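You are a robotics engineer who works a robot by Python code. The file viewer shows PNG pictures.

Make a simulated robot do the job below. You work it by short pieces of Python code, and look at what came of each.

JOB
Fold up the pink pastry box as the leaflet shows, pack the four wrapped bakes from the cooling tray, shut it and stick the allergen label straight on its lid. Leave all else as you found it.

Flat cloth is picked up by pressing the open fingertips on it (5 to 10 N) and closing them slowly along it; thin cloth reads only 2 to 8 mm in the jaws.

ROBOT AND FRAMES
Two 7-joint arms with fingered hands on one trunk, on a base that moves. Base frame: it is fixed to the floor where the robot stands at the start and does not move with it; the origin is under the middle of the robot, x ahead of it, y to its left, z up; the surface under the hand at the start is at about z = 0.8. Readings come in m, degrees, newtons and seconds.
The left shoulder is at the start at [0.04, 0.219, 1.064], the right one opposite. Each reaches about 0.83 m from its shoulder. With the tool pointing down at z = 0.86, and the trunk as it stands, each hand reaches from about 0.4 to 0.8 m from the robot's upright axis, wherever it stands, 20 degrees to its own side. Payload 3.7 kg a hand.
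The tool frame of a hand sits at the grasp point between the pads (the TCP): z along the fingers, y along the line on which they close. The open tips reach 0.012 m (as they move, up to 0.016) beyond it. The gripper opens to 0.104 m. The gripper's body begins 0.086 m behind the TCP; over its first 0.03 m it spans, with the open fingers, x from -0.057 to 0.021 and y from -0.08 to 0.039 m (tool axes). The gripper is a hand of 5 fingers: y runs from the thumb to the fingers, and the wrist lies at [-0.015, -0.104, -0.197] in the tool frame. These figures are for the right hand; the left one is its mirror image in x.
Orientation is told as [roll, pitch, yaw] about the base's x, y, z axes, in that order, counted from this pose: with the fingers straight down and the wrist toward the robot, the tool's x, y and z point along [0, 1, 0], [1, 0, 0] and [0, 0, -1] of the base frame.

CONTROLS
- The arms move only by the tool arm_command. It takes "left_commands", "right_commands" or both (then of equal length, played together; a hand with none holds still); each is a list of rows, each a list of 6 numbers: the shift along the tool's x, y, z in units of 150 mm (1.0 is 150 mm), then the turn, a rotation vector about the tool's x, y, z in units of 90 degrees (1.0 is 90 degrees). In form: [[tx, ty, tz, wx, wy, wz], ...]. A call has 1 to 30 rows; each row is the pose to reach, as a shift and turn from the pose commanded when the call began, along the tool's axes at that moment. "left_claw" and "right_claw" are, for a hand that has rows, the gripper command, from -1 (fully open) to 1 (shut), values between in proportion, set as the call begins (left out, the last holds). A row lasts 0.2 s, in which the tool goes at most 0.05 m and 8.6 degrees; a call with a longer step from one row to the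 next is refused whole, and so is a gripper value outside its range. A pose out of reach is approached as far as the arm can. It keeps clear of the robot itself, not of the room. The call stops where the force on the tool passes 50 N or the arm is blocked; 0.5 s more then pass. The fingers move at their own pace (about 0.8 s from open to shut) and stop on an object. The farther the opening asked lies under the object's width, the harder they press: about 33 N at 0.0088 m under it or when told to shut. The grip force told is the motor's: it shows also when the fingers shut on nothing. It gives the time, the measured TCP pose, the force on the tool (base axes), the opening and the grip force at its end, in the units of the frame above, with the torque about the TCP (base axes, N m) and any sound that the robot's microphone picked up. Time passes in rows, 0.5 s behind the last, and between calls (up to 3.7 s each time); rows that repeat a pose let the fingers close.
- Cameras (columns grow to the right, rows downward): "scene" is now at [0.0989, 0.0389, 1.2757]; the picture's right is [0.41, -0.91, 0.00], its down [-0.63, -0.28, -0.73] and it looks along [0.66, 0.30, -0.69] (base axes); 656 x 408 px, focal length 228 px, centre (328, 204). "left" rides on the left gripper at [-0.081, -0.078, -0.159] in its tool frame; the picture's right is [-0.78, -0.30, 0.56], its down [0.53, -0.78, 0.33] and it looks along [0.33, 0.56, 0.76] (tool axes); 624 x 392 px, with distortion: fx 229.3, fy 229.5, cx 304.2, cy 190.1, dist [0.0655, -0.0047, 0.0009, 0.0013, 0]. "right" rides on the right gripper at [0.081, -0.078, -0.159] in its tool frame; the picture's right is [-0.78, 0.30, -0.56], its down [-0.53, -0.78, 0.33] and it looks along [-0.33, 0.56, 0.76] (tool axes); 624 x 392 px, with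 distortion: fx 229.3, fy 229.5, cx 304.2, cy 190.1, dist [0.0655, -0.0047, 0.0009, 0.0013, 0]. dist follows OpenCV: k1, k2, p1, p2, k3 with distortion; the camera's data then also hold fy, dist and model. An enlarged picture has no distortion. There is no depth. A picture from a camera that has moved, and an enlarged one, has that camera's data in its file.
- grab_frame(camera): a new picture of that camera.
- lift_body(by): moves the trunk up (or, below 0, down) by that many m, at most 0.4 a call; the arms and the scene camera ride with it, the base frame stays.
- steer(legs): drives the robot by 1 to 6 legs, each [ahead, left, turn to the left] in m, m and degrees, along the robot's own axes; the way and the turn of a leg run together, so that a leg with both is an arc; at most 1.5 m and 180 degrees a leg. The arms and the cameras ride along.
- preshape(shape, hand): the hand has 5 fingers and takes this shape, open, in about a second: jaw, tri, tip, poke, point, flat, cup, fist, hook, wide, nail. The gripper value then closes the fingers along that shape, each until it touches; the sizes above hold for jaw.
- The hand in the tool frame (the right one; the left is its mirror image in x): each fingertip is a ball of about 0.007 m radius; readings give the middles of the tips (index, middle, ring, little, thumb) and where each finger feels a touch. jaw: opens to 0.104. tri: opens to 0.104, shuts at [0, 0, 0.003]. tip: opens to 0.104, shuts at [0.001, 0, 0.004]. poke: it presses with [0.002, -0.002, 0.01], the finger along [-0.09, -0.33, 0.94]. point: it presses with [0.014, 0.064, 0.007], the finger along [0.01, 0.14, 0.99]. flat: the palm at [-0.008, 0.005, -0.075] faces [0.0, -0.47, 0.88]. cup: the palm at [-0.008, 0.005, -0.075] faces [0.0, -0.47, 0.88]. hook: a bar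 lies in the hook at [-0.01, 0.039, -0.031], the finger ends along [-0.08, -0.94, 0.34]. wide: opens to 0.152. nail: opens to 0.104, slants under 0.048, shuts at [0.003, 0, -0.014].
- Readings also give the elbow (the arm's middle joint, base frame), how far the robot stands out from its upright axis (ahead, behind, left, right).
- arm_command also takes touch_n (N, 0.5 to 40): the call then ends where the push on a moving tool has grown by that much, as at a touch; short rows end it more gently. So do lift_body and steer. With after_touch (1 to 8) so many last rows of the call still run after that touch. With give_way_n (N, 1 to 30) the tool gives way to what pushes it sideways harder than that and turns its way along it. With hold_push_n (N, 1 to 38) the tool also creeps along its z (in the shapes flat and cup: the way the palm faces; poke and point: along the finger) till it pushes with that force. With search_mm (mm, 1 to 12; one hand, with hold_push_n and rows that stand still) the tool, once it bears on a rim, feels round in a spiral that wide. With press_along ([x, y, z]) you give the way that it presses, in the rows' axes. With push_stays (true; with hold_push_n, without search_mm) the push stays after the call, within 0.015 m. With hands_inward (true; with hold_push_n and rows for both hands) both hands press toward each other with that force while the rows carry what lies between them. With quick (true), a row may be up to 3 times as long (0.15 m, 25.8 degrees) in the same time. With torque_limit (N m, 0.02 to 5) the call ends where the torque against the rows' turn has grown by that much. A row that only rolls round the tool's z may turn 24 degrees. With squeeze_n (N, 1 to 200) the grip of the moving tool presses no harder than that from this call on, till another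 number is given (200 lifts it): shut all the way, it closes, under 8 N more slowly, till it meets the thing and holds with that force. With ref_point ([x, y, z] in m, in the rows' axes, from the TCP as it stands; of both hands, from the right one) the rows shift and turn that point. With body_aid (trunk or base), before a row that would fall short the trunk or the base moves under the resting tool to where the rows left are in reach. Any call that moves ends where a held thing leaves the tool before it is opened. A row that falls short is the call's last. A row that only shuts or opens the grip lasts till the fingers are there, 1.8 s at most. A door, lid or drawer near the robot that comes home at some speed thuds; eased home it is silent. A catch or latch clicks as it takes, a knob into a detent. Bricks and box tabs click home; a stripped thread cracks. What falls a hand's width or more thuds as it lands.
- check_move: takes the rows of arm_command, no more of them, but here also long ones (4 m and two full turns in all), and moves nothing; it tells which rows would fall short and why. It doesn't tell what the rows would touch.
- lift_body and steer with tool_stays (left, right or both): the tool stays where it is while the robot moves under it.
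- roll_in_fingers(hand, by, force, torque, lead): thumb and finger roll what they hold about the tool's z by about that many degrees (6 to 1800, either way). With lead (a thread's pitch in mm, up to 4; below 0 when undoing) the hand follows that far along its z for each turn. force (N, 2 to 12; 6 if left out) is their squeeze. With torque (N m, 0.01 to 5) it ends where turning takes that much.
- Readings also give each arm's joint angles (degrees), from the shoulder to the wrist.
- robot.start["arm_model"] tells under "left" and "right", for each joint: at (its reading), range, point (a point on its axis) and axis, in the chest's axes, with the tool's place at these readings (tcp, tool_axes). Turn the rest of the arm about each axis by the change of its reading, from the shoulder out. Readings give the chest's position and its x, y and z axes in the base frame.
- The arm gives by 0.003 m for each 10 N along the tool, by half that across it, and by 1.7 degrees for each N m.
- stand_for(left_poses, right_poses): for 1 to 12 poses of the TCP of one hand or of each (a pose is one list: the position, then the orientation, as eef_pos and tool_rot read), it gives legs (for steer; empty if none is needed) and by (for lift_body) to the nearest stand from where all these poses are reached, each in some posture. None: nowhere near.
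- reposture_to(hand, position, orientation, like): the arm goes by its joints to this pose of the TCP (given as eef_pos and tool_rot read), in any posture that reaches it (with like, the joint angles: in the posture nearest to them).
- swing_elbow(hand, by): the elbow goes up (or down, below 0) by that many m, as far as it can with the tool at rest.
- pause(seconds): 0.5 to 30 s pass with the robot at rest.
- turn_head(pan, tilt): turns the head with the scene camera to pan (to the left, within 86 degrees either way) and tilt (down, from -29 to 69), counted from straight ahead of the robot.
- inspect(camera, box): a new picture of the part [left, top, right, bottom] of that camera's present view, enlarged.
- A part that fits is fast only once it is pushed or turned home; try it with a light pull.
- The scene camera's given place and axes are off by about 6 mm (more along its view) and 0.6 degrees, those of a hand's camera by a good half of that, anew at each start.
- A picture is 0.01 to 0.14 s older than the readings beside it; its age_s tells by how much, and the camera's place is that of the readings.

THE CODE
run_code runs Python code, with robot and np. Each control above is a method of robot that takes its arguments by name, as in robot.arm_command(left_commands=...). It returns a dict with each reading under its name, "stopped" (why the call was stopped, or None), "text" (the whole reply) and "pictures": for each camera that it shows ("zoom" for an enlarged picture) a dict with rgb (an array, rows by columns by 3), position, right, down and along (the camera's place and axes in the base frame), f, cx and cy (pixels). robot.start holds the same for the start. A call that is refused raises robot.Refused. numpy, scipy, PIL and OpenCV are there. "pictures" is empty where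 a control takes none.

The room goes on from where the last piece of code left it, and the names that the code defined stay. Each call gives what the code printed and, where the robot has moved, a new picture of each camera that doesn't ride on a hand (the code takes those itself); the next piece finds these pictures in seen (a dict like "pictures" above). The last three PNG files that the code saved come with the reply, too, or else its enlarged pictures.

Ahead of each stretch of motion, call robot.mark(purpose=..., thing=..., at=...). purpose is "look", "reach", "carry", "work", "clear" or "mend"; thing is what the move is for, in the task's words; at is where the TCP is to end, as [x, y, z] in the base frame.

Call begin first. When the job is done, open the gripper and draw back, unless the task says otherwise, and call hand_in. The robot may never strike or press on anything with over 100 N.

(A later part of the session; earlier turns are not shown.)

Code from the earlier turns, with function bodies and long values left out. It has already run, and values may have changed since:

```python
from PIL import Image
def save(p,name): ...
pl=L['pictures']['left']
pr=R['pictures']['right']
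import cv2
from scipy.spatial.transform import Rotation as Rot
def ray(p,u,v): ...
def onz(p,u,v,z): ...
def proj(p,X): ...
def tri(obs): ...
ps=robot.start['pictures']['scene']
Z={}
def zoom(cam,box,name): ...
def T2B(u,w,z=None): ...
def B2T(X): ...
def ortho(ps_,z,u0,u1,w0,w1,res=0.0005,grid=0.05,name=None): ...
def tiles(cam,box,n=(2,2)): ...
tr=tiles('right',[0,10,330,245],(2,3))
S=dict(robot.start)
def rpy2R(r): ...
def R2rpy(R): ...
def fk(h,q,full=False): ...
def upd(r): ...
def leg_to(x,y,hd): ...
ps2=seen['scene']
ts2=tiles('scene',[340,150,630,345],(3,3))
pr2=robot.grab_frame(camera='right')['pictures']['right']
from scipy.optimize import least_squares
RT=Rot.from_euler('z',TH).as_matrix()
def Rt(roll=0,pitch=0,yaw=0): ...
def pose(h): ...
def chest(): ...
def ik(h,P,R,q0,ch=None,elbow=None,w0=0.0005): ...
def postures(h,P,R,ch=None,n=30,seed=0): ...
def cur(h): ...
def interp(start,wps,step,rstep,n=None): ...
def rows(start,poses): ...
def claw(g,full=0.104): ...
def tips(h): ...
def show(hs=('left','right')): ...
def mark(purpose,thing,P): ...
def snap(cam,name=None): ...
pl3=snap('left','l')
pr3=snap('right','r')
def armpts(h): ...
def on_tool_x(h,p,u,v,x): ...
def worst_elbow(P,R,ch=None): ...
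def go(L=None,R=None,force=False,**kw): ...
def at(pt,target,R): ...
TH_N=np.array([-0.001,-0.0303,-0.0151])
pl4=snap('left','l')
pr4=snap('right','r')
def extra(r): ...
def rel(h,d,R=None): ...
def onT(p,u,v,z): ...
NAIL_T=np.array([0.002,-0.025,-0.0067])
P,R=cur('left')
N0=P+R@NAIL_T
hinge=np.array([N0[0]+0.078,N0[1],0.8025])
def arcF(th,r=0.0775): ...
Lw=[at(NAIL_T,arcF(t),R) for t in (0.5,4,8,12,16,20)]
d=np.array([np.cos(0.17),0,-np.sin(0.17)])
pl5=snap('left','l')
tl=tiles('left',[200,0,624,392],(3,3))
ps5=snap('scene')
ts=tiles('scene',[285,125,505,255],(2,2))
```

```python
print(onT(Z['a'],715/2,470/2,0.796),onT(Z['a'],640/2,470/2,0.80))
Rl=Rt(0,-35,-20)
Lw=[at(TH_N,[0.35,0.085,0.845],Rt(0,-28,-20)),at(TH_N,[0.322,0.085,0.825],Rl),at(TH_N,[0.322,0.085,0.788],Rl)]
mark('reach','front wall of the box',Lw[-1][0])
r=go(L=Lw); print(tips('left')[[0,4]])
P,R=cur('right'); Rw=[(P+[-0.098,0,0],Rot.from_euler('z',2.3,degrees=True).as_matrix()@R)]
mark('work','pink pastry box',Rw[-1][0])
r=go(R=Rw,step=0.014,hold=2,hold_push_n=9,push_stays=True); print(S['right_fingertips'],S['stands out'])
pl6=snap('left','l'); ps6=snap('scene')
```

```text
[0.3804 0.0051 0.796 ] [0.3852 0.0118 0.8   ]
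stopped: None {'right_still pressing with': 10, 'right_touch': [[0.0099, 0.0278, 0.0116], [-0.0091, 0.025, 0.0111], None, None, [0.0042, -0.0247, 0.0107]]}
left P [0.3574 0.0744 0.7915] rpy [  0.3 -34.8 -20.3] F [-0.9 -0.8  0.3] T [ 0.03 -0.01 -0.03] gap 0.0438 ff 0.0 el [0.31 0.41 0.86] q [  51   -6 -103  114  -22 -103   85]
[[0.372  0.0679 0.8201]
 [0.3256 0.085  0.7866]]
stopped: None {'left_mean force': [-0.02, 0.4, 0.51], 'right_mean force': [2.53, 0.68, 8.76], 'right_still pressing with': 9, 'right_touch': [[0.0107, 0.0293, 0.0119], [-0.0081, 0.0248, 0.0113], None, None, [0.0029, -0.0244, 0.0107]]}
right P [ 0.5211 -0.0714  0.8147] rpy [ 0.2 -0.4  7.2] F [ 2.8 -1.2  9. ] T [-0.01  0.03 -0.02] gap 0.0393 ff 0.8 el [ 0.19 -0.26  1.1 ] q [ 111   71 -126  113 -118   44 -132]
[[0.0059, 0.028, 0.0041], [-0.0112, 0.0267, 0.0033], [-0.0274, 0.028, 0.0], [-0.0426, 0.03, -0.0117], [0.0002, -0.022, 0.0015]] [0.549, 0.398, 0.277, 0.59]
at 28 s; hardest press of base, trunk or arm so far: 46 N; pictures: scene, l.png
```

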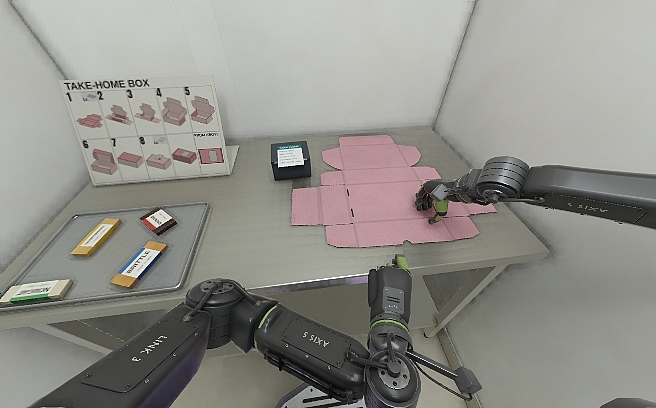

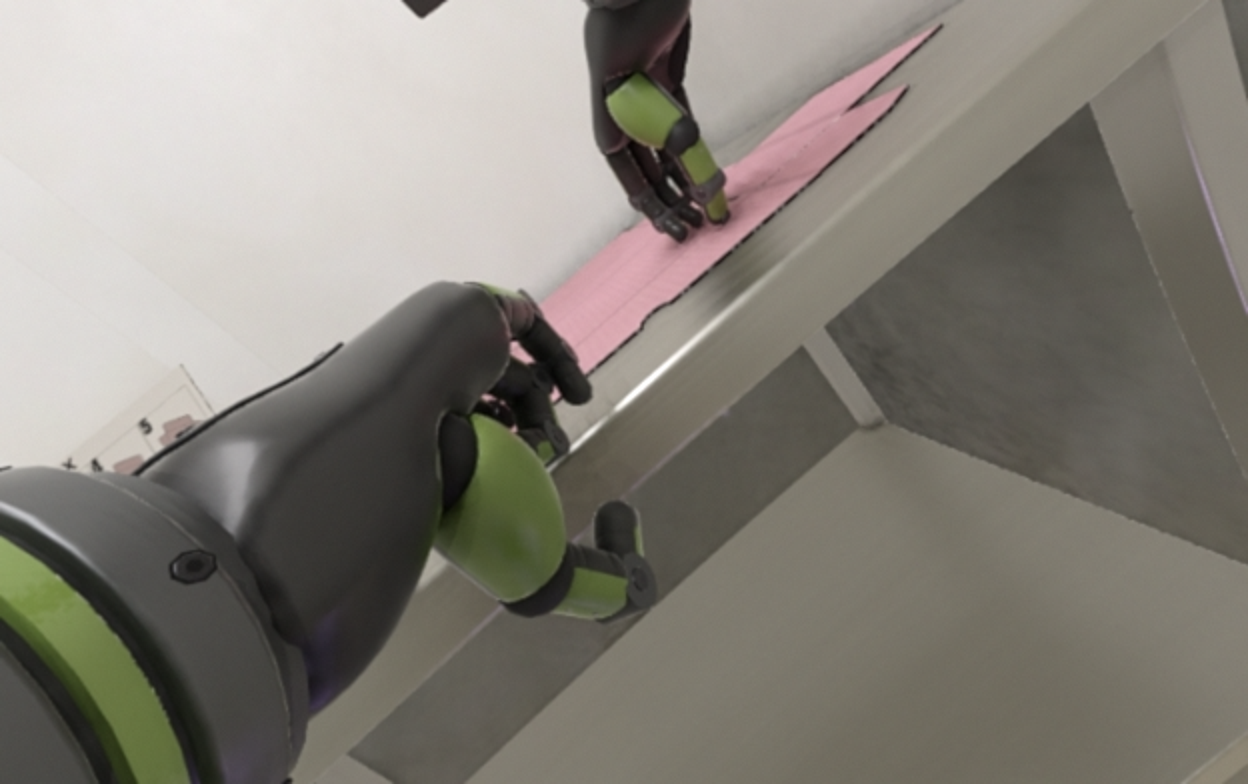

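```python
# flat model (inner face), metres, origin base middle
G=dict(a=0.0803,b=0.1245,be=0.122,H=0.0775,so=0.2052,rim=0.211,si=0.2895,lid=0.3125,tuck=0.385)
def mir(P): return [(x,-y) for x,y in P]
s_=0.994
def px(c,r): return ((772-r)*0.0006*s_,(c-687.5)*0.0006*s_)
earF=[px(892,910),px(1014,911),px(1020,916),px(1020,1006),px(975,1028),px(892,1034)]
earB=[px(892,634),px(1014,633),px(1020,628),px(1020,537),px(977,516),px(892,510)]
flap=[px(879,504),px(897,501),px(915,494),px(945,470),px(972,435),px(996,392),px(996,296),px(879,257)]
a_,b_,be=G['a'],G['b'],G['be']
notch=[(-0.158+0.011*np.sin(t),0.011*np.cos(t)) for t in np.linspace(0,np.pi,7)]
tk=[(0.3125,0.1085)]+[(0.362+0.023*np.sin(t),0.0855+0.023*np.cos(t)) for t in np.linspace(0,np.pi/2,5)]
PAN={'base':[(-a_,be),(-0.075,b_),(0.075,b_),(a_,be),(a_,-be),(0.075,-b_),(-0.075,-b_),(-a_,-be)],
 'front':[(-a_,be),(-0.158,be)]+notch+[(-0.158,-be),(-a_,-be)],
 'back':[(a_,be),(0.1575,be),(0.1575,-be),(a_,-be)],
 'lid':[(0.1575,0.114),(0.3125,0.114),(0.3125,-0.114),(0.1575,-0.114)],'tuck':tk+mir(tk)[::-1]}
for sd,m in (('L',lambda P:list(P)),('R',mir)):
    PAN['earF'+sd]=m(earF); PAN['earB'+sd]=m(earB); PAN['flap'+sd]=m(flap)
    PAN['out'+sd]=m([(-0.081,b_+0.004),(-0.081,G['so']),(0.081,G['so']),(0.081,b_+0.004),(0.078,b_),(-0.078,b_)])
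    PAN['rim'+sd]=m([(-0.0778,G['so']),(-0.0775,G['rim']),(0.0775,G['rim']),(0.0778,G['so'])])
    PAN['inn'+sd]=m([(-0.0775,G['rim']),(-0.0745,G['si']),(0.0745,G['si']),(0.0775,G['rim'])])
SLOTS=[[(sx*0.026,sy*0.1166),(sx*0.058,sy*0.1166),(sx*0.058,sy*0.121),(sx*0.026,sy*0.121)] for sx in(1,-1) for sy in(1,-1)]
HIN={'front':('base',(-a_,0),(0,1)),'back':('base',(a_,0),(0,-1)),'lid':('back',(0.1575,0),(0,-1)),'tuck':('lid',(0.3125,0),(0,-1))}
for sd,s in (('L',1),('R',-1)):
    HIN['earF'+sd]=('front',(0,s*be),(s,0)); HIN['earB'+sd]=('back',(0,s*be),(s,0)); HIN['flap'+sd]=('lid',(0,s*0.114),(s,0))
    HIN['out'+sd]=('base',(0,s*b_),(s,0)); HIN['rim'+sd]=('out'+sd,(0,s*G['so']),(s,0)); HIN['inn'+sd]=('rim'+sd,(0,s*G['rim']),(s,0))
def xf(B,n):
    # flat coords (z=0 mid-board) -> table frame
    if n=='base':
        R=Rot.from_euler('xyz',[B.get('roll',0),B.get('pitch',0),B['yaw']],degrees=True).as_matrix(); return R,np.array([B['u'],B['w'],B.get('z',0.8015)])
    par,p,ax=HIN[n]; R,t=xf(B,par); p=np.array([*p,0.]); Ri=Rot.from_rotvec(np.array([*ax,0.])*np.radians(B.get(n,0))).as_matrix()
    return R@Ri,R@(p-Ri@p)+t
def P3(B,n,pts,z=0.0015):
    R,t=xf(B,n); pts=np.atleast_2d(np.array(pts,float))*B.get('s',1); return np.c_[pts,np.full(len(pts),z)]@R.T+t
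OFF={c:np.zeros(6) for c in('scene','left','right')}
def cal(p,cam,off=None):
    o=OFF[cam] if off is None else off
    M=np.stack([p['right'],p['down'],p['along']],1); U,_,Vt=np.linalg.svd(M); M=U@Vt; q=dict(p)
    q['position']=np.array(p['position'])+M@o[:3]; M=M@Rot.from_rotvec(o[3:]).as_matrix()
    q['right'],q['down'],q['along']=M.T; return q
def projT(p,X): return proj(p,np.atleast_2d(X)@RT.T)
# free outline edges of the flat blank
E=[]
def addE(n,P,idx):
    for i in idx: E.append((n,np.array(P[i]),np.array(P[(i+1)%len(P)])))
for sd in 'LR':
    addE('earF'+sd,PAN['earF'+sd],[2,3,4]); addE('earB'+sd,PAN['earB'+sd],[2,3,4]); addE('flap'+sd,PAN['flap'+sd],[5,6]); addE('inn'+sd,PAN['inn'+sd],[0,2])
addE('front',PAN['front'],[1,8]); addE('tuck',PAN['tuck'],[0,5,10])
for sl in SLOTS: addE('base',sl,[0,1,2,3])
def samples():
    out=[]
    for n,p,q in E:
        L_=np.linalg.norm(q-p); k=max(1,int(L_/0.012)); t=(q-p)/L_; nn=np.array([-t[1],t[0]])
        c=np.mean(PAN[n],0) if n!='base' else None
        mid=(p+q)/2
        if n=='base':
            sc=min(SLOTS,key=lambda s:np.linalg.norm(np.mean(s,0)-mid)); nn=nn if nn@(np.mean(sc,0)-mid)>0 else -nn
        else: nn=nn if nn@(mid-c)>0 else -nn
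        for f in (np.arange(k)+0.5)/k: out.append((n,p+(q-p)*(0.1+0.8*f),nn))
    return out
SM=samples(); SMp=np.array([s[1] for s in SM]); SMn=np.array([s[2] for s in SM])
from scipy.ndimage import map_coordinates
def pinkness(p):
    im=p['rgb'].astype(float); return cv2.GaussianBlur(im[...,0]-im[...,1],(0,0),0.6)
def match(p,B,rng):
    pk=pinkness(p); h,w=pk.shape; ds=np.linspace(-rng,rng,41); obs=[]
    for i in range(len(SM)):
        X=P3(B,'base',SMp[i]+ds[:,None]*SMn[i])
        if ((X@RT.T-p['position'])@p['along']).min()<0.03: continue
        uv=projT(p,X)
        if uv.min()<3 or uv[:,0].max()>w-4 or uv[:,1].max()>h-4: continue
        if np.linalg.norm(uv[0]-uv[-1])<3: continue
        v=map_coordinates(pk,[uv[:,1],uv[:,0]],order=1); hi=v[:8].mean()
        if hi<22 or v.min()>hi*0.4: continue
        j=np.argmax(v<hi*0.55)
        if j<4: continue
        f=(v[j-1]-hi*0.55)/(v[j-1]-v[j]); obs.append((i,uv[j-1]+(uv[j]-uv[j-1])*f))
    return obs
VIEWS=[('scene',ps,0),('scene',ps2,1)]+[('scene',t,1) for t in ts2]+[('left',pl,2),('right',pr,3),('right',pr2,4),('left',pl3,5),('right',pr3,6),('left',pl4,7),('right',pr4,8)]+[('right',t,3) for t in tr]
def unpack(x):
    B=dict(u=x[0],w=x[1],yaw=x[2],s=x[3]); o=dict(scene=x[4:10],left=x[10:16],right=x[16:22]); return B,o,x[22:].reshape(-1,6)
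x=np.r_[0.596,0.0,0,1,np.zeros(18+9*6)]
for it,rng in enumerate([0.03,0.018,0.008,0.005,0.004]):
    B,o,nz=unpack(x); M_=[match(cal(p,c,o[c]+nz[k]),B,rng) for c,p,k in VIEWS]
    def res(x):
        B,o,nz=unpack(x); rr=[]
        for (c,p,k),m in zip(VIEWS,M_):
            if not m: continue
            q=cal(p,c,o[c]+nz[k]); ii=[a for a,_ in m]; uv=np.array([b for _,b in m])
            A=projT(q,P3(B,'base',SMp[ii])); T_=projT(q,P3(B,'base',SMp[ii]+0.002*np.c_[SMn[ii][:,1],-SMn[ii][:,0]]))-A; T_/=np.linalg.norm(T_,axis=1)[:,None]
            d=uv-A; rr.append((d[:,0]*T_[:,1]-d[:,1]*T_[:,0])/(0.5*max(1,p['f']/400)))
        rr=np.concatenate(rr); rr=np.sign(rr)*np.sqrt(2*np.log1p(rr**2/2))
        return np.r_[rr,o['scene']/np.r_[.004,.004,.007,.007,.007,.007],o['left']/np.r_[.0025,.0025,.004,.004,.004,.004],o['right']/np.r_[.0025,.0025,.004,.004,.004,.004],(nz/np.r_[[0.0006]*3,[0.002]*3]).ravel()]
    sol=least_squares(res,x,x_scale=np.r_[.001,.001,.2,.003,[0.002]*(len(x)-4)],max_nfev=12); x=sol.x
    print(it,[len(m) for m in M_],np.sqrt(np.mean(sol.fun**2)))
B,o,nz=unpack(x); print(B); print(o); print(nz)
```

```text
0 [118, 122, 31, 23, 2, 28, 12, 13, 0, 12, 13, 61, 125, 78, 88, 73, 69, 41, 18, 10, 14, 35, 27, 35] 0.7251301792453713
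1 [117, 123, 30, 27, 5, 31, 16, 14, 1, 13, 16, 62, 129, 77, 91, 81, 68, 40, 22, 18, 15, 33, 32, 42] 0.6088179344790904
2 [82, 96, 31, 28, 7, 32, 16, 15, 4, 13, 16, 63, 127, 81, 71, 86, 50, 40, 22, 19, 16, 35, 33, 43] 0.6141013059366844
3 [48, 67, 32, 29, 8, 32, 16, 15, 4, 13, 16, 50, 96, 53, 52, 72, 45, 24, 22, 20, 16, 35, 33, 44] 0.5952729706910406
4 [6, 46, 32, 29, 8, 32, 16, 15, 4, 13, 16, 42, 62, 35, 46, 66, 44, 22, 22, 20, 16, 35, 34, 44] 0.5971252805290462
{'u': np.float64(0.5936013335593608), 'w': np.float64(0.0029299585105954378), 'yaw': np.float64(0.653917931778052), 's': np.float64(0.9906388348423816)}
{'scene': array([-0.0046,  0.0013,  0.0058,  0.0011, -0.0097, -0.0059]), 'left': array([-0.0005,  0.0019,  0.0007, -0.0068,  0.0048, -0.0004]), 'right': array([ 0.0029, -0.0036, -0.0021, -0.0088,  0.0005, -0.0082])}
[[ 0.0001 -0.0001 -0.      0.0003  0.001  -0.0003]
 [-0.0002  0.0001  0.0001 -0.0002 -0.0018 -0.0001]
 [ 0.0004  0.0003  0.0007  0.      0.0006  0.0008]
 [ 0.0007 -0.0011 -0.0009 -0.0007  0.0013  0.0007]
 [ 0.0002 -0.      0.0003  0.0013  0.0012 -0.0012]
 [-0.0001  0.0001  0.0001 -0.001   0.0002 -0.0005]
 [-0.0005  0.0004  0.0006 -0.0017 -0.0016 -0.0005]
 [-0.0003 -0.0003 -0.0008 -0.0007  0.0004 -0.0003]
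 [-0.0002  0.0005 -0.0001 -0.0011 -0.0008 -0.0011]]
at 28 s; hardest press of base, trunk or arm so far: 46 N; pictures: none, as the robot has not moved
```

```python
OFF.update({k:v.copy() for k,v in o.items()}); sc=B['s']
for n in PAN: PAN[n]=[(p[0]*sc,p[1]*sc) for p in PAN[n]]
SLOTS=[[(p[0]*sc,p[1]*sc) for p in s] for s in SLOTS]
HIN={n:(a,(p[0]*sc,p[1]*sc),ax) for n,(a,p,ax) in HIN.items()}; SMp=SMp*sc
print({n:v[1] for n,v in HIN.items()})
def snap(cam,name=None):
    p=cal(robot.grab_frame(camera=cam)['pictures'][cam],cam); Z[cam]=p
    if name: Image.fromarray(p['rgb']).resize((p['rgb'].shape[1]*2,p['rgb'].shape[0]*2),Image.BICUBIC).save(name+'.png')
    return p
def zoomc(cam,box):
    # enlarged picture with calibrated camera data
    full=robot.grab_frame(camera=cam)['pictures'][cam]; c=cal(full,cam)
    p=dict(robot.inspect(camera=cam,box=[int(b) for b in box])['pictures']['zoom'])
    M0=np.stack([full['right'],full['down'],full['along']],1); M1=np.stack([c['right'],c['down'],c['along']],1); D=M1@np.linalg.inv(M0)
    for k in('right','down','along'): p[k]=D@np.array(p[k])
    p['position']=c['position']; return p
def draw(p,B=None,name='v',hands=True,k=2,pts=None,only=None):
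    im=cv2.resize(p['rgb'],None,fx=k,fy=k,interpolation=cv2.INTER_CUBIC)
    def line(A,C,col):
        X=np.linspace(A,C,8)
        if ((X@RT.T-p['position'])@p['along']).min()<0.02: return
        uv=(projT(p,X)+0.5)*k-0.5
        if np.abs(uv).max()<6000: cv2.polylines(im,[np.int32(uv*8)],False,col,1,cv2.LINE_AA,3)
    if B:
        for n,P in list(PAN.items())+[('base',s) for s in SLOTS]:
            if only and n not in only: continue
            X=P3(B,n,P,0.0)
            for i in range(len(X)): line(X[i],X[(i+1)%len(X)],(0,90,255))
    T=list(np.vstack([tips('left'),tips('right')])) if hands else []
    for X in T+list(pts if pts is not None else []):
        d=(RT@X-p['position'])@p['along']
        if d>0.02:
            uv=(projT(p,X)[0]+0.5)*k-0.5
            if np.abs(uv).max()<6000: cv2.circle(im,(int(uv[0]*8),int(uv[1]*8)),int(0.0075*p['f']/d*k*8),(255,255,0),1,cv2.LINE_AA,3)
    Image.fromarray(im).save(name+'.png'); Z[name]=p
def fitflat(B,views,rngs=(0.02,0.008,0.004),use=None):
    B=dict(B)
    for rng in rngs:
        M_=[[m for m in match(p,B,rng) if use is None or SM[m[0]][0] in use] for p in views]
        def res(x):
            b=dict(u=x[0],w=x[1],yaw=x[2]); rr=[]
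            for q,m in zip(views,M_):
                if not m: continue
                ii=[a for a,_ in m]; uv=np.array([c for _,c in m])
                A=projT(q,P3(b,'base',SMp[ii])); T_=projT(q,P3(b,'base',SMp[ii]+0.002*np.c_[SMn[ii][:,1],-SMn[ii][:,0]]))-A; T_/=np.linalg.norm(T_,axis=1)[:,None]
                d=uv-A; rr.append((d[:,0]*T_[:,1]-d[:,1]*T_[:,0])/(0.5*max(1,q['f']/400)))
            return np.concatenate(rr)
        s=least_squares(res,[B['u'],B['w'],B['yaw']],loss='cauchy',x_scale=[.001,.001,.2]); B.update(u=float(s.x[0]),w=float(s.x[1]),yaw=float(s.x[2]))
    print('fit',{k:round(B[k],4) for k in('u','w','yaw')},len(s.fun),np.median(np.abs(s.fun))); return B
zs=zoomc('scene',[280,125,510,260]); BX=fitflat(dict(u=0.6,w=0.005,yaw=-1.5),[zs]); draw(zs,BX,'a')
draw(snap('left'),BX,'l'); draw(snap('right'),BX,'r')
```

```text
{'front': (np.float64(-0.07954829843784324), np.float64(0.0)), 'back': (np.float64(0.07954829843784324), np.float64(0.0)), 'lid': (np.float64(0.1560256164876751), np.float64(0.0)), 'tuck': (np.float64(0.30957463588824424), np.float64(0.0)), 'earFL': (np.float64(0.0), np.float64(0.12085793785077055)), 'earBL': (np.float64(0.0), np.float64(0.12085793785077055)), 'flapL': (np.float64(0.0), np.float64(0.1129328271720315)), 'outL': (np.float64(0.0), np.float64(0.12333453493787651)), 'rimL': (np.float64(0.0), np.float64(0.20327908890965668)), 'innL': (np.float64(0.0), np.float64(0.2090247941517425)), 'earFR': (np.float64(0.0), np.float64(-0.12085793785077055)), 'earBR': (np.float64(0.0), np.float64(-0.12085793785077055)), 'flapR': (np.float64(0.0), np.float64(-0.1129328271720315)), 'outR': (np.float64(0.0), np.float64(-0.12333453493787651)), 'rimR': (np.float64(0.0), np.float64(-0.20327908890965668)), 'innR': (np.float64(0.0), np.float64(-0.2090247941517425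))}
fit {'u': 0.6002, 'w': 0.0034, 'yaw': -2.1693} 118 0.2951744917359929
at 28 s; hardest press of base, trunk or arm so far: 46 N; pictures: a.png, l.png, r.png
```

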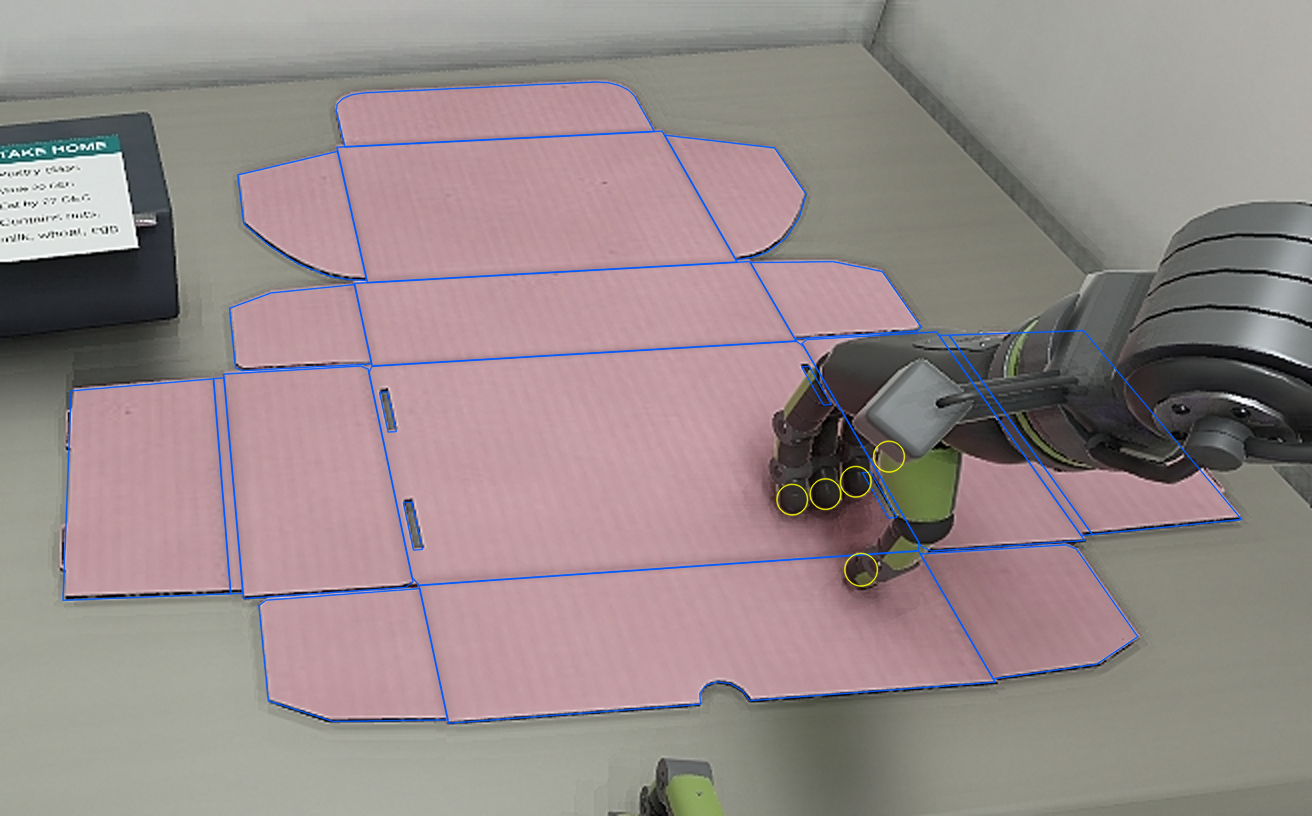

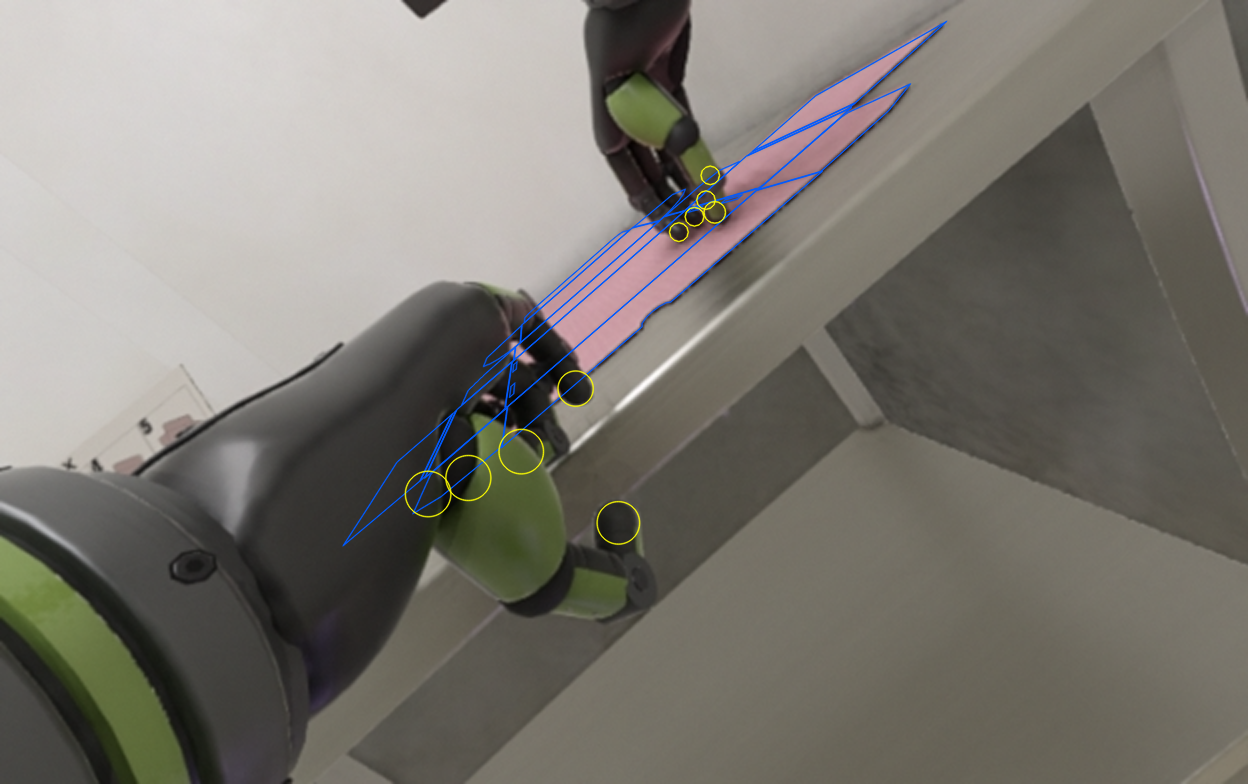

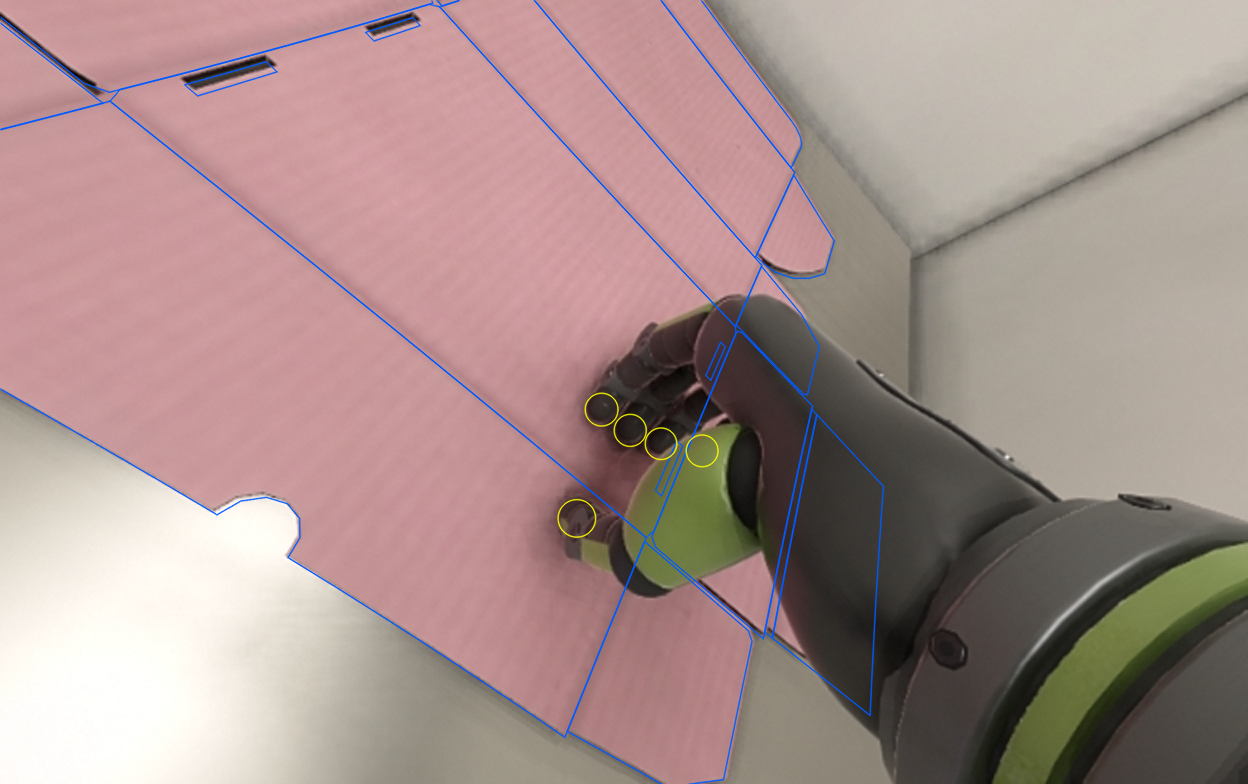

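```python
Rr=Rt(0,1.5,5)
Rw=[([0.535,-0.07,0.832],Rt(0,0,6)),([0.635,-0.065,0.836],Rr),([0.651,-0.065,0.821],Rr)]
mark('mend','pink pastry box',Rw[-1][0])
r=go(R=Rw,rg=0.104,step=0.03)
r=go(R=rel('right',[0,0,-0.003]),hold=4,hold_push_n=7,push_stays=True); print(S['right_fingertips'])
P,R=cur('right'); Rw=[(P+[-0.098,0,0],Rot.from_euler('z',2.2,degrees=True).as_matrix()@R)]
print(worst_elbow(*Rw[-1]))
mark('work','pink pastry box',Rw[-1][0])
r=go(R=Rw,step=0.014,hold=1,hold_push_n=7,push_stays=True); print(S['right_fingertips'],S['stands out'])
zs=zoomc('scene',[280,135,520,285]); draw(zs,dict(BX,u=BX['u']-0.098),'a'); draw(snap('left'),None,'l')
```

```text
right P [ 0.6473 -0.0634  0.816 ] rpy [0.2 1.7 5.2] F [ 0.6 -0.2 -0.3] T [ 0.    0.   -0.01] gap 0.0969 ff 0.1 el [ 0.29 -0.2   1.1 ] q [ 102   50 -117   81  -99   42 -147]
stopped: None {'left_mean force': [-0.05, -0.14, 0.22], 'right_mean force': [-1.78, -0.82, 6.96], 'right_still pressing with': 7, 'right_touch': [None, [-0.0085, 0.0607, 0.0117], None, None, None]}
right P [ 0.6486 -0.0635  0.8157] rpy [-0.1  0.8  5.1] F [-1.9  0.1  8.3] T [-0.02 -0.44 -0.01] gap 0.0968 ff 0.2 el [ 0.29 -0.2   1.1 ] q [ 101   50 -117   81 -100   41 -146]
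[[0.0064, 0.0575, 0.0032], [-0.0105, 0.0579, 0.0038], [-0.0277, 0.0594, -0.0003], [-0.0434, 0.0569, -0.0198], [0.0003, -0.0602, 0.0011]]
(np.float64(-0.2580099329280958), np.float64(-0.0908765713397575))
stopped: None {'right_still pressing with': 7, 'right_touch': [None, [-0.0088, 0.0625, 0.0109], None, None, None]}
right P [ 0.5516 -0.0641  0.8148] rpy [-0.4  0.6  7. ] F [2.8 0.5 6.8] T [-0.04 -0.48 -0.06] gap 0.0972 ff 0.2 el [ 0.22 -0.25  1.09] q [ 105   66 -118  106 -114   46 -134]
[[0.0064, 0.0575, 0.0032], [-0.011, 0.0595, 0.0038], [-0.0277, 0.0594, -0.0003], [-0.0434, 0.0569, -0.0198], [-0.0005, -0.0587, 0.0001]] [0.595, 0.398, 0.277, 0.577]
at 34 s; hardest press of base, trunk or arm so far: 46 N; pictures: scene, a.png, l.png
```

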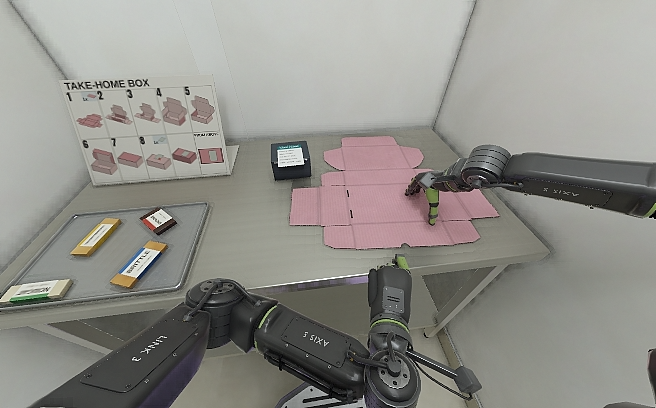

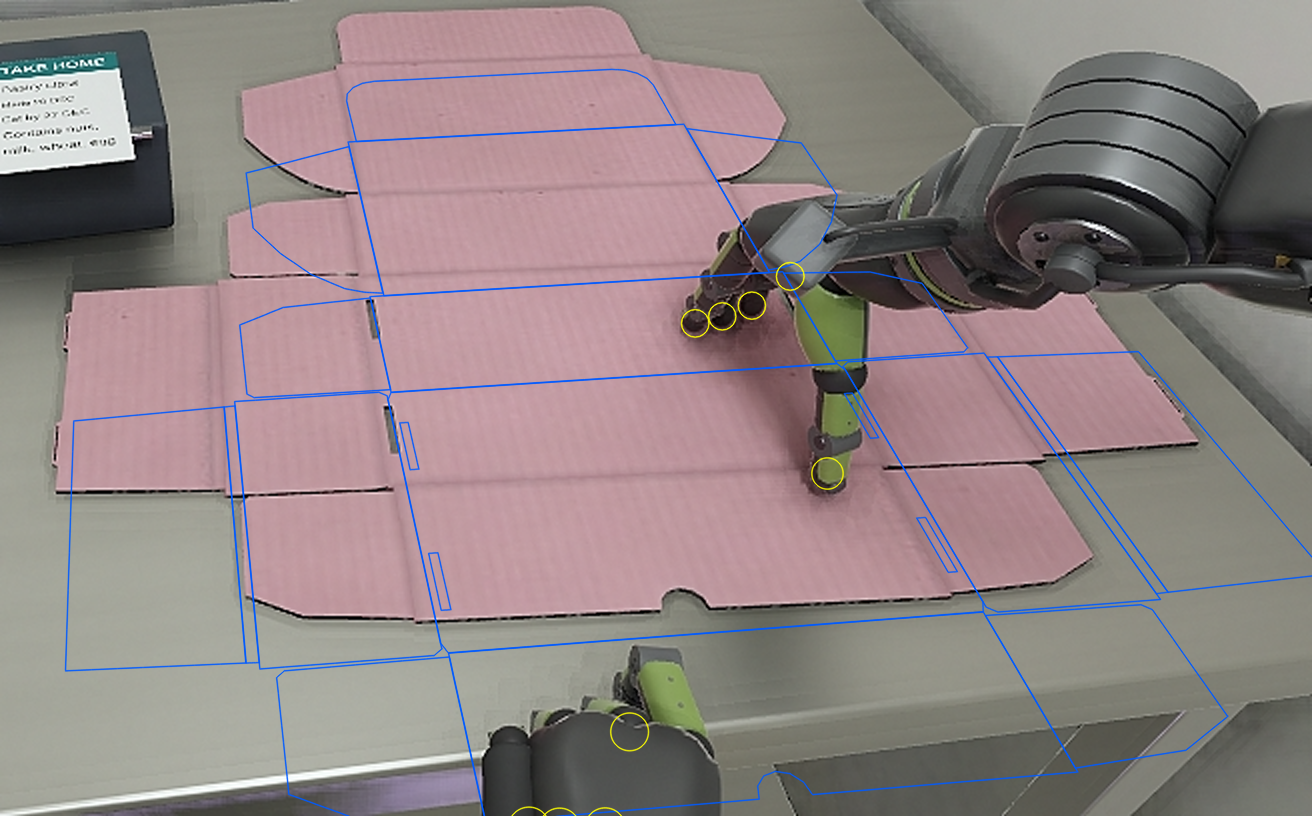

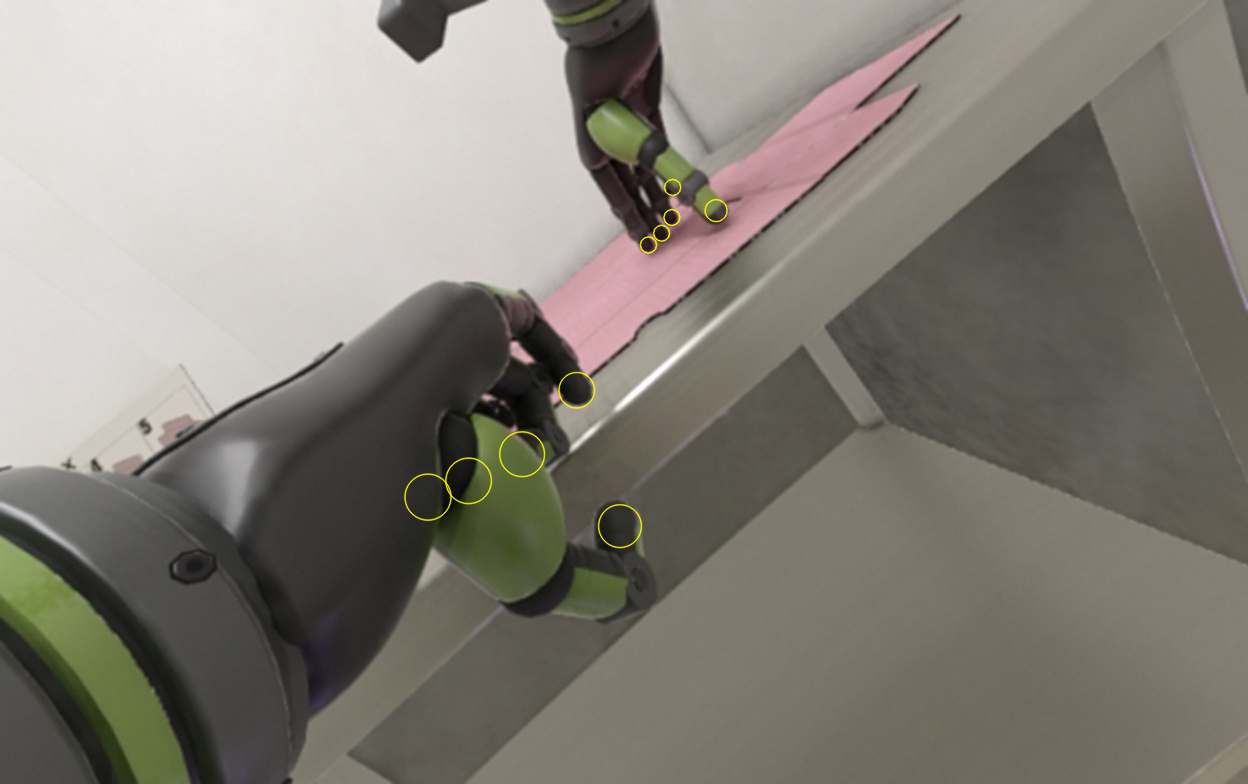

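```python
BX=fitflat(BX,[zs])
mark('mend','pink pastry box',[0.55,-0.064,0.85])
r=go(R=rel('right',[0,0,0.035]),quiet=True)
r=upd(robot.preshape(shape='flat',hand='right')); FT=np.array(S['right_fingertips']); print(FT)
MIDF=FT[1].copy(); Rr=Rt(0,36,0)
print((FT-MIDF)@Rr.T)
tgt=np.array([BX['u']+0.028,-0.065,0.822])
Rw=[at(MIDF,tgt+[0,0,0.02],Rt(0,30,0)),at(MIDF,tgt,Rr)]
go(R=Rw,check=True); print(worst_elbow(*Rw[-1]),worst_elbow(Rw[-1][0]-[0.1,0,0],Rr))
draw(snap('right'),None,'r')
```

```text
fit {'u': 0.5921, 'w': 0.0061, 'yaw': -4.0198} 107 0.2999534596768828
[[ 0.011   0.0934 -0.0208]
 [-0.0109  0.1009 -0.0152]
 [-0.0326  0.0939 -0.0189]
 [-0.0545  0.0716 -0.0317]
 [ 0.0467  0.0524 -0.0447]]
[[-0.0028  0.0219  0.0089]
 [ 0.      0.      0.    ]
 [-0.0035 -0.0217  0.0071]
 [-0.014  -0.0436  0.0306]
 [-0.0219  0.0576  0.0524]]
5 every row is in reach
right fingertips at the last pose, as now bent (base frame): [[0.601, 0.145, 0.828], [0.609, 0.125, 0.819], [0.613, 0.104, 0.826], [0.61, 0.08, 0.85], [0.571, 0.173, 0.872]]
(np.float64(-0.20029490334561043), np.float64(-0.0691)) (np.float64(-0.25108126120195107), np.float64(-0.0691))
at 36 s; hardest press of base, trunk or arm so far: 46 N; pictures: scene, r.png
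```

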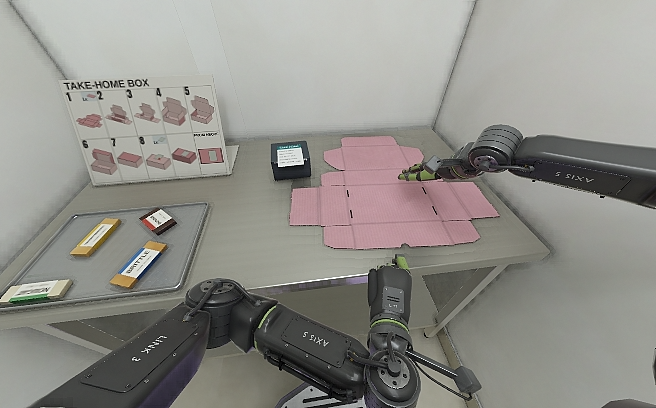

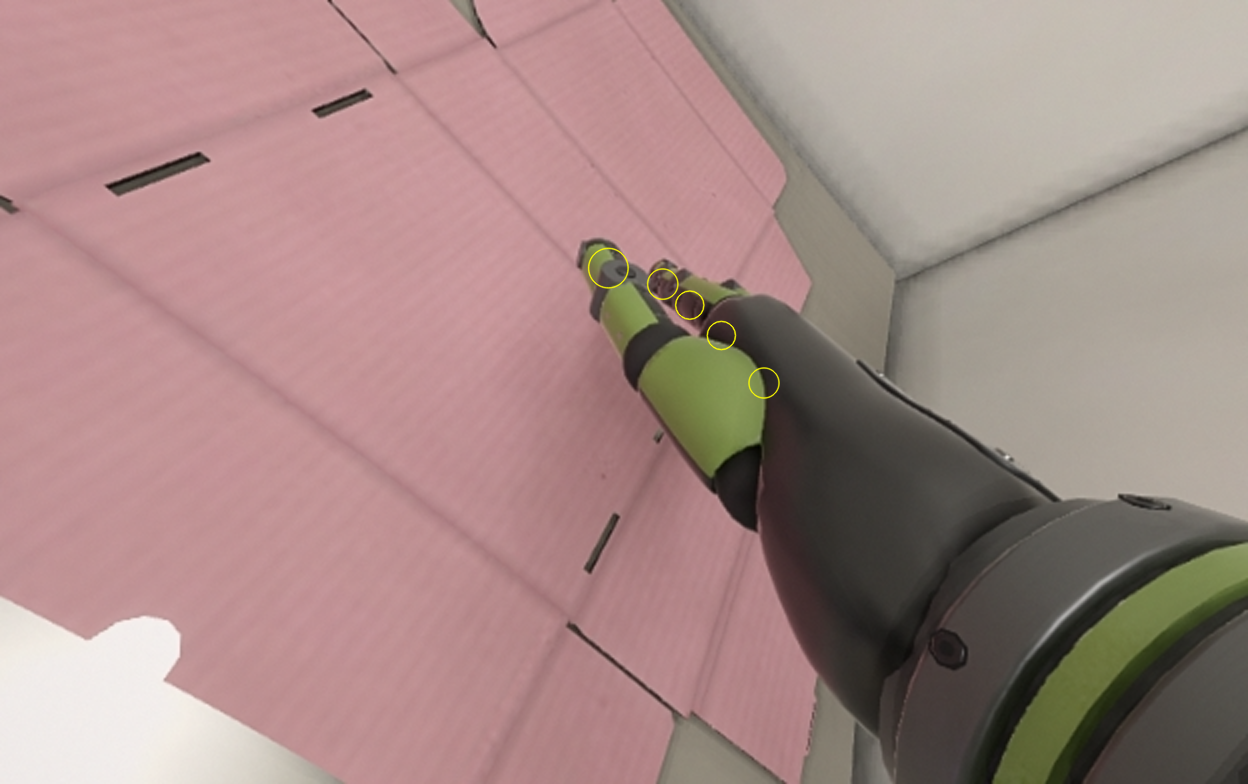

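```python
Rr=Rt(0,24,-2)
tgt=np.array([BX['u']+0.058,-0.055,0.819])
Rw=[at(MIDF,tgt+[-0.005,0,0.015],Rt(0,20,0)),at(MIDF,tgt,Rr)]
mark('reach','pink pastry box',Rw[-1][0])
r=go(R=Rw)
def down(h): return [float(v) for v in cur(h)[1].T@np.array([0,0,-1.])]
r=go(R=rel('right',[0,0,-0.008]),hold=6,hold_push_n=9,press_along=down('right'),push_stays=True); print(np.array(S['right_fingertips'])-FT); print(tips('right'))
```

```text
right P [ 0.5521 -0.0406  0.8443] rpy [ 0.3 24.3 -1.8] F [-0.2  0.2  0. ] T [-0.04  0.02  0.  ] gap 0.0 ff 0.0 el [ 0.29 -0.2   1.12] q [ 108   50 -116   88  -86   68 -142]
stopped: None {'left_mean force': [-0.18, -0.02, -0.07], 'right_mean force': [-1.99, -0.84, 6.04], 'right_still pressing with': 9, 'right_touch': [None, [-0.0112, 0.1084, -0.0154], None, None, None]}
right P [ 0.5519 -0.0406  0.8314] rpy [ 0.  22.5 -2. ] F [-2.5 -0.2  8.1] T [-0.11 -0.71 -0.07] gap 0.0 ff 0.0 el [ 0.28 -0.2   1.11] q [ 107   50 -117   89  -88   65 -140]
[[ 0.0001 -0.0003 -0.001 ]
 [-0.0008  0.0053 -0.0046]
 [-0.0005  0.0042 -0.0059]
 [-0.0007  0.0044 -0.0039]
 [-0.0058  0.0046 -0.0016]]
[[ 0.6466 -0.0328  0.8159]
 [ 0.6571 -0.056   0.8091]
 [ 0.6508 -0.0772  0.8168]
 [ 0.6338 -0.0987  0.8352]
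 [ 0.6237 -0.0022  0.8524]]
at 39 s; hardest press of base, trunk or arm so far: 46 N; pictures: scene
```

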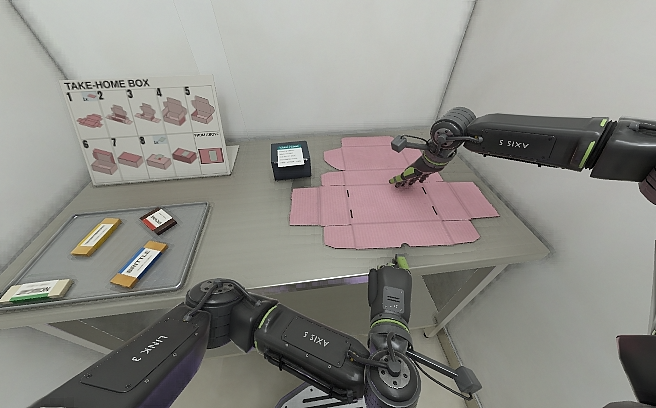

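```python
def Rz(a): return Rot.from_euler('z',a,degrees=True).as_matrix()
def shift_tip(h,i,d,dyaw=0):
    P,R=cur(h); t=np.array(S[h+'_fingertips'][i]); return at(t,P+R@t+np.array(d),Rz(dyaw)@R)
Rw=[shift_tip('right',1,[-0.035,0,0],2)]
mark('work','pink pastry box',Rw[-1][0]-[0.06,0,0])
r=go(R=Rw,step=0.009,hold_push_n=8,press_along=down('right'),push_stays=True); print(tips('right')[1])
zs=zoomc('scene',[280,135,520,285]); BX=fitflat(dict(BX,u=BX['u']-0.03),[zs],rngs=(0.035,0.02,0.008,0.004)); draw(zs,BX,'a')
```

```text
stopped: None {'right_still pressing with': 8, 'right_touch': [None, [-0.0101, 0.111, -0.0184], None, None, None]}
right P [ 0.5191 -0.0448  0.8273] rpy [ 0.5 22.7  0.5] F [2.5 0.  6.5] T [-0.05 -0.7   0.  ] gap 0.0 ff 0.0 el [ 0.26 -0.22  1.12] q [ 108   56 -117   98  -91   66 -139]
[ 0.6294 -0.0534  0.807 ]
fit {'u': 0.5821, 'w': 0.0079, 'yaw': -5.6462} 115 0.28806979220434265
at 40 s; hardest press of base, trunk or arm so far: 46 N; pictures: scene, a.png
```

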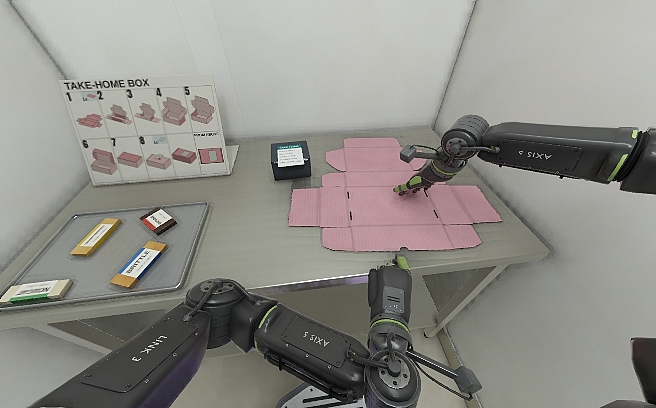

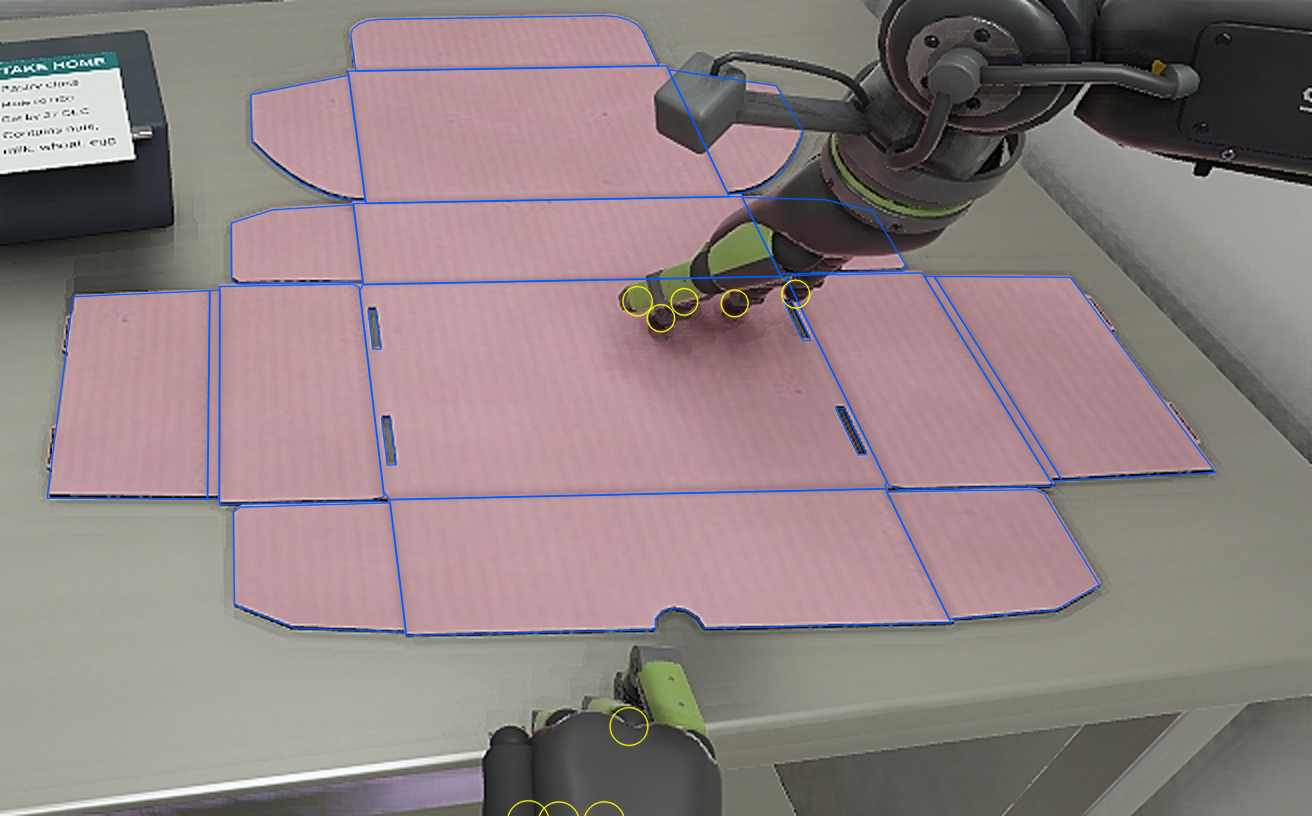

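```python
r=upd(robot.pause(seconds=1.0)); print(r['text'][r['text'].find('right_eef'):]); print(tips('right'))
draw(zoomc('left',[290,60,400,150]),None,'a'); draw(zoomc('scene',[375,165,440,210]),None,'b')
```

```text
right_eef_pos: [0.5096, 0.1129, 0.8287]
right_tool_rot: [0.3, 22.0, 17.9]
right_contact_force: [3.4, 0.6, 8.7]
right_mean force: [2.5, 0.4, 7.02]
right_still pressing with: 8
right_wrist_torque: [0.19, -1.01, 0.02]
right_finger_gap: 0.0
right_finger_force: 0.0
right_shape: flat
right_fingertips: [[0.0111, 0.0931, -0.0218], [-0.0108, 0.1065, -0.0195], [-0.0331, 0.0981, -0.0248], [-0.0552, 0.076, -0.0356], [0.0409, 0.057, -0.0463]]
right_touch: [-, [-0.0117, 0.108, -0.0165], -, -, -]
right_joint angles: [108.1, 56.3, -116.9, 97.9, -91.5, 65.4, -138.5]
right_elbow: [0.3129, -0.1327, 1.1156]
trunk travel left (down, up): [-0.302, 0.169]
robot x, y, heading: [-0.0431, 0.248, 17.8]
stands out: [0.601, 0.398, 0.277, 0.55]
chest position: [-0.042, 0.248, 1.0628]
chest axes: [[0.9527, 0.3039, -0.0007], [-0.3039, 0.9527, 0.0016], [0.0012, -0.0013, 1.0]]
head pan, tilt: [-8.0, 45.0]
hardest press of base, trunk or arm so far: 46 N
stops so far: 2
[[ 0.6145 -0.0328  0.8141]
 [ 0.6262 -0.0546  0.8068]
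 [ 0.6205 -0.077   0.8148]
 [ 0.6042 -0.0993  0.833 ]
 [ 0.59   -0.0034  0.8505]]
at 41 s; hardest press of base, trunk or arm so far: 46 N; pictures: scene, a.png, b.png
```

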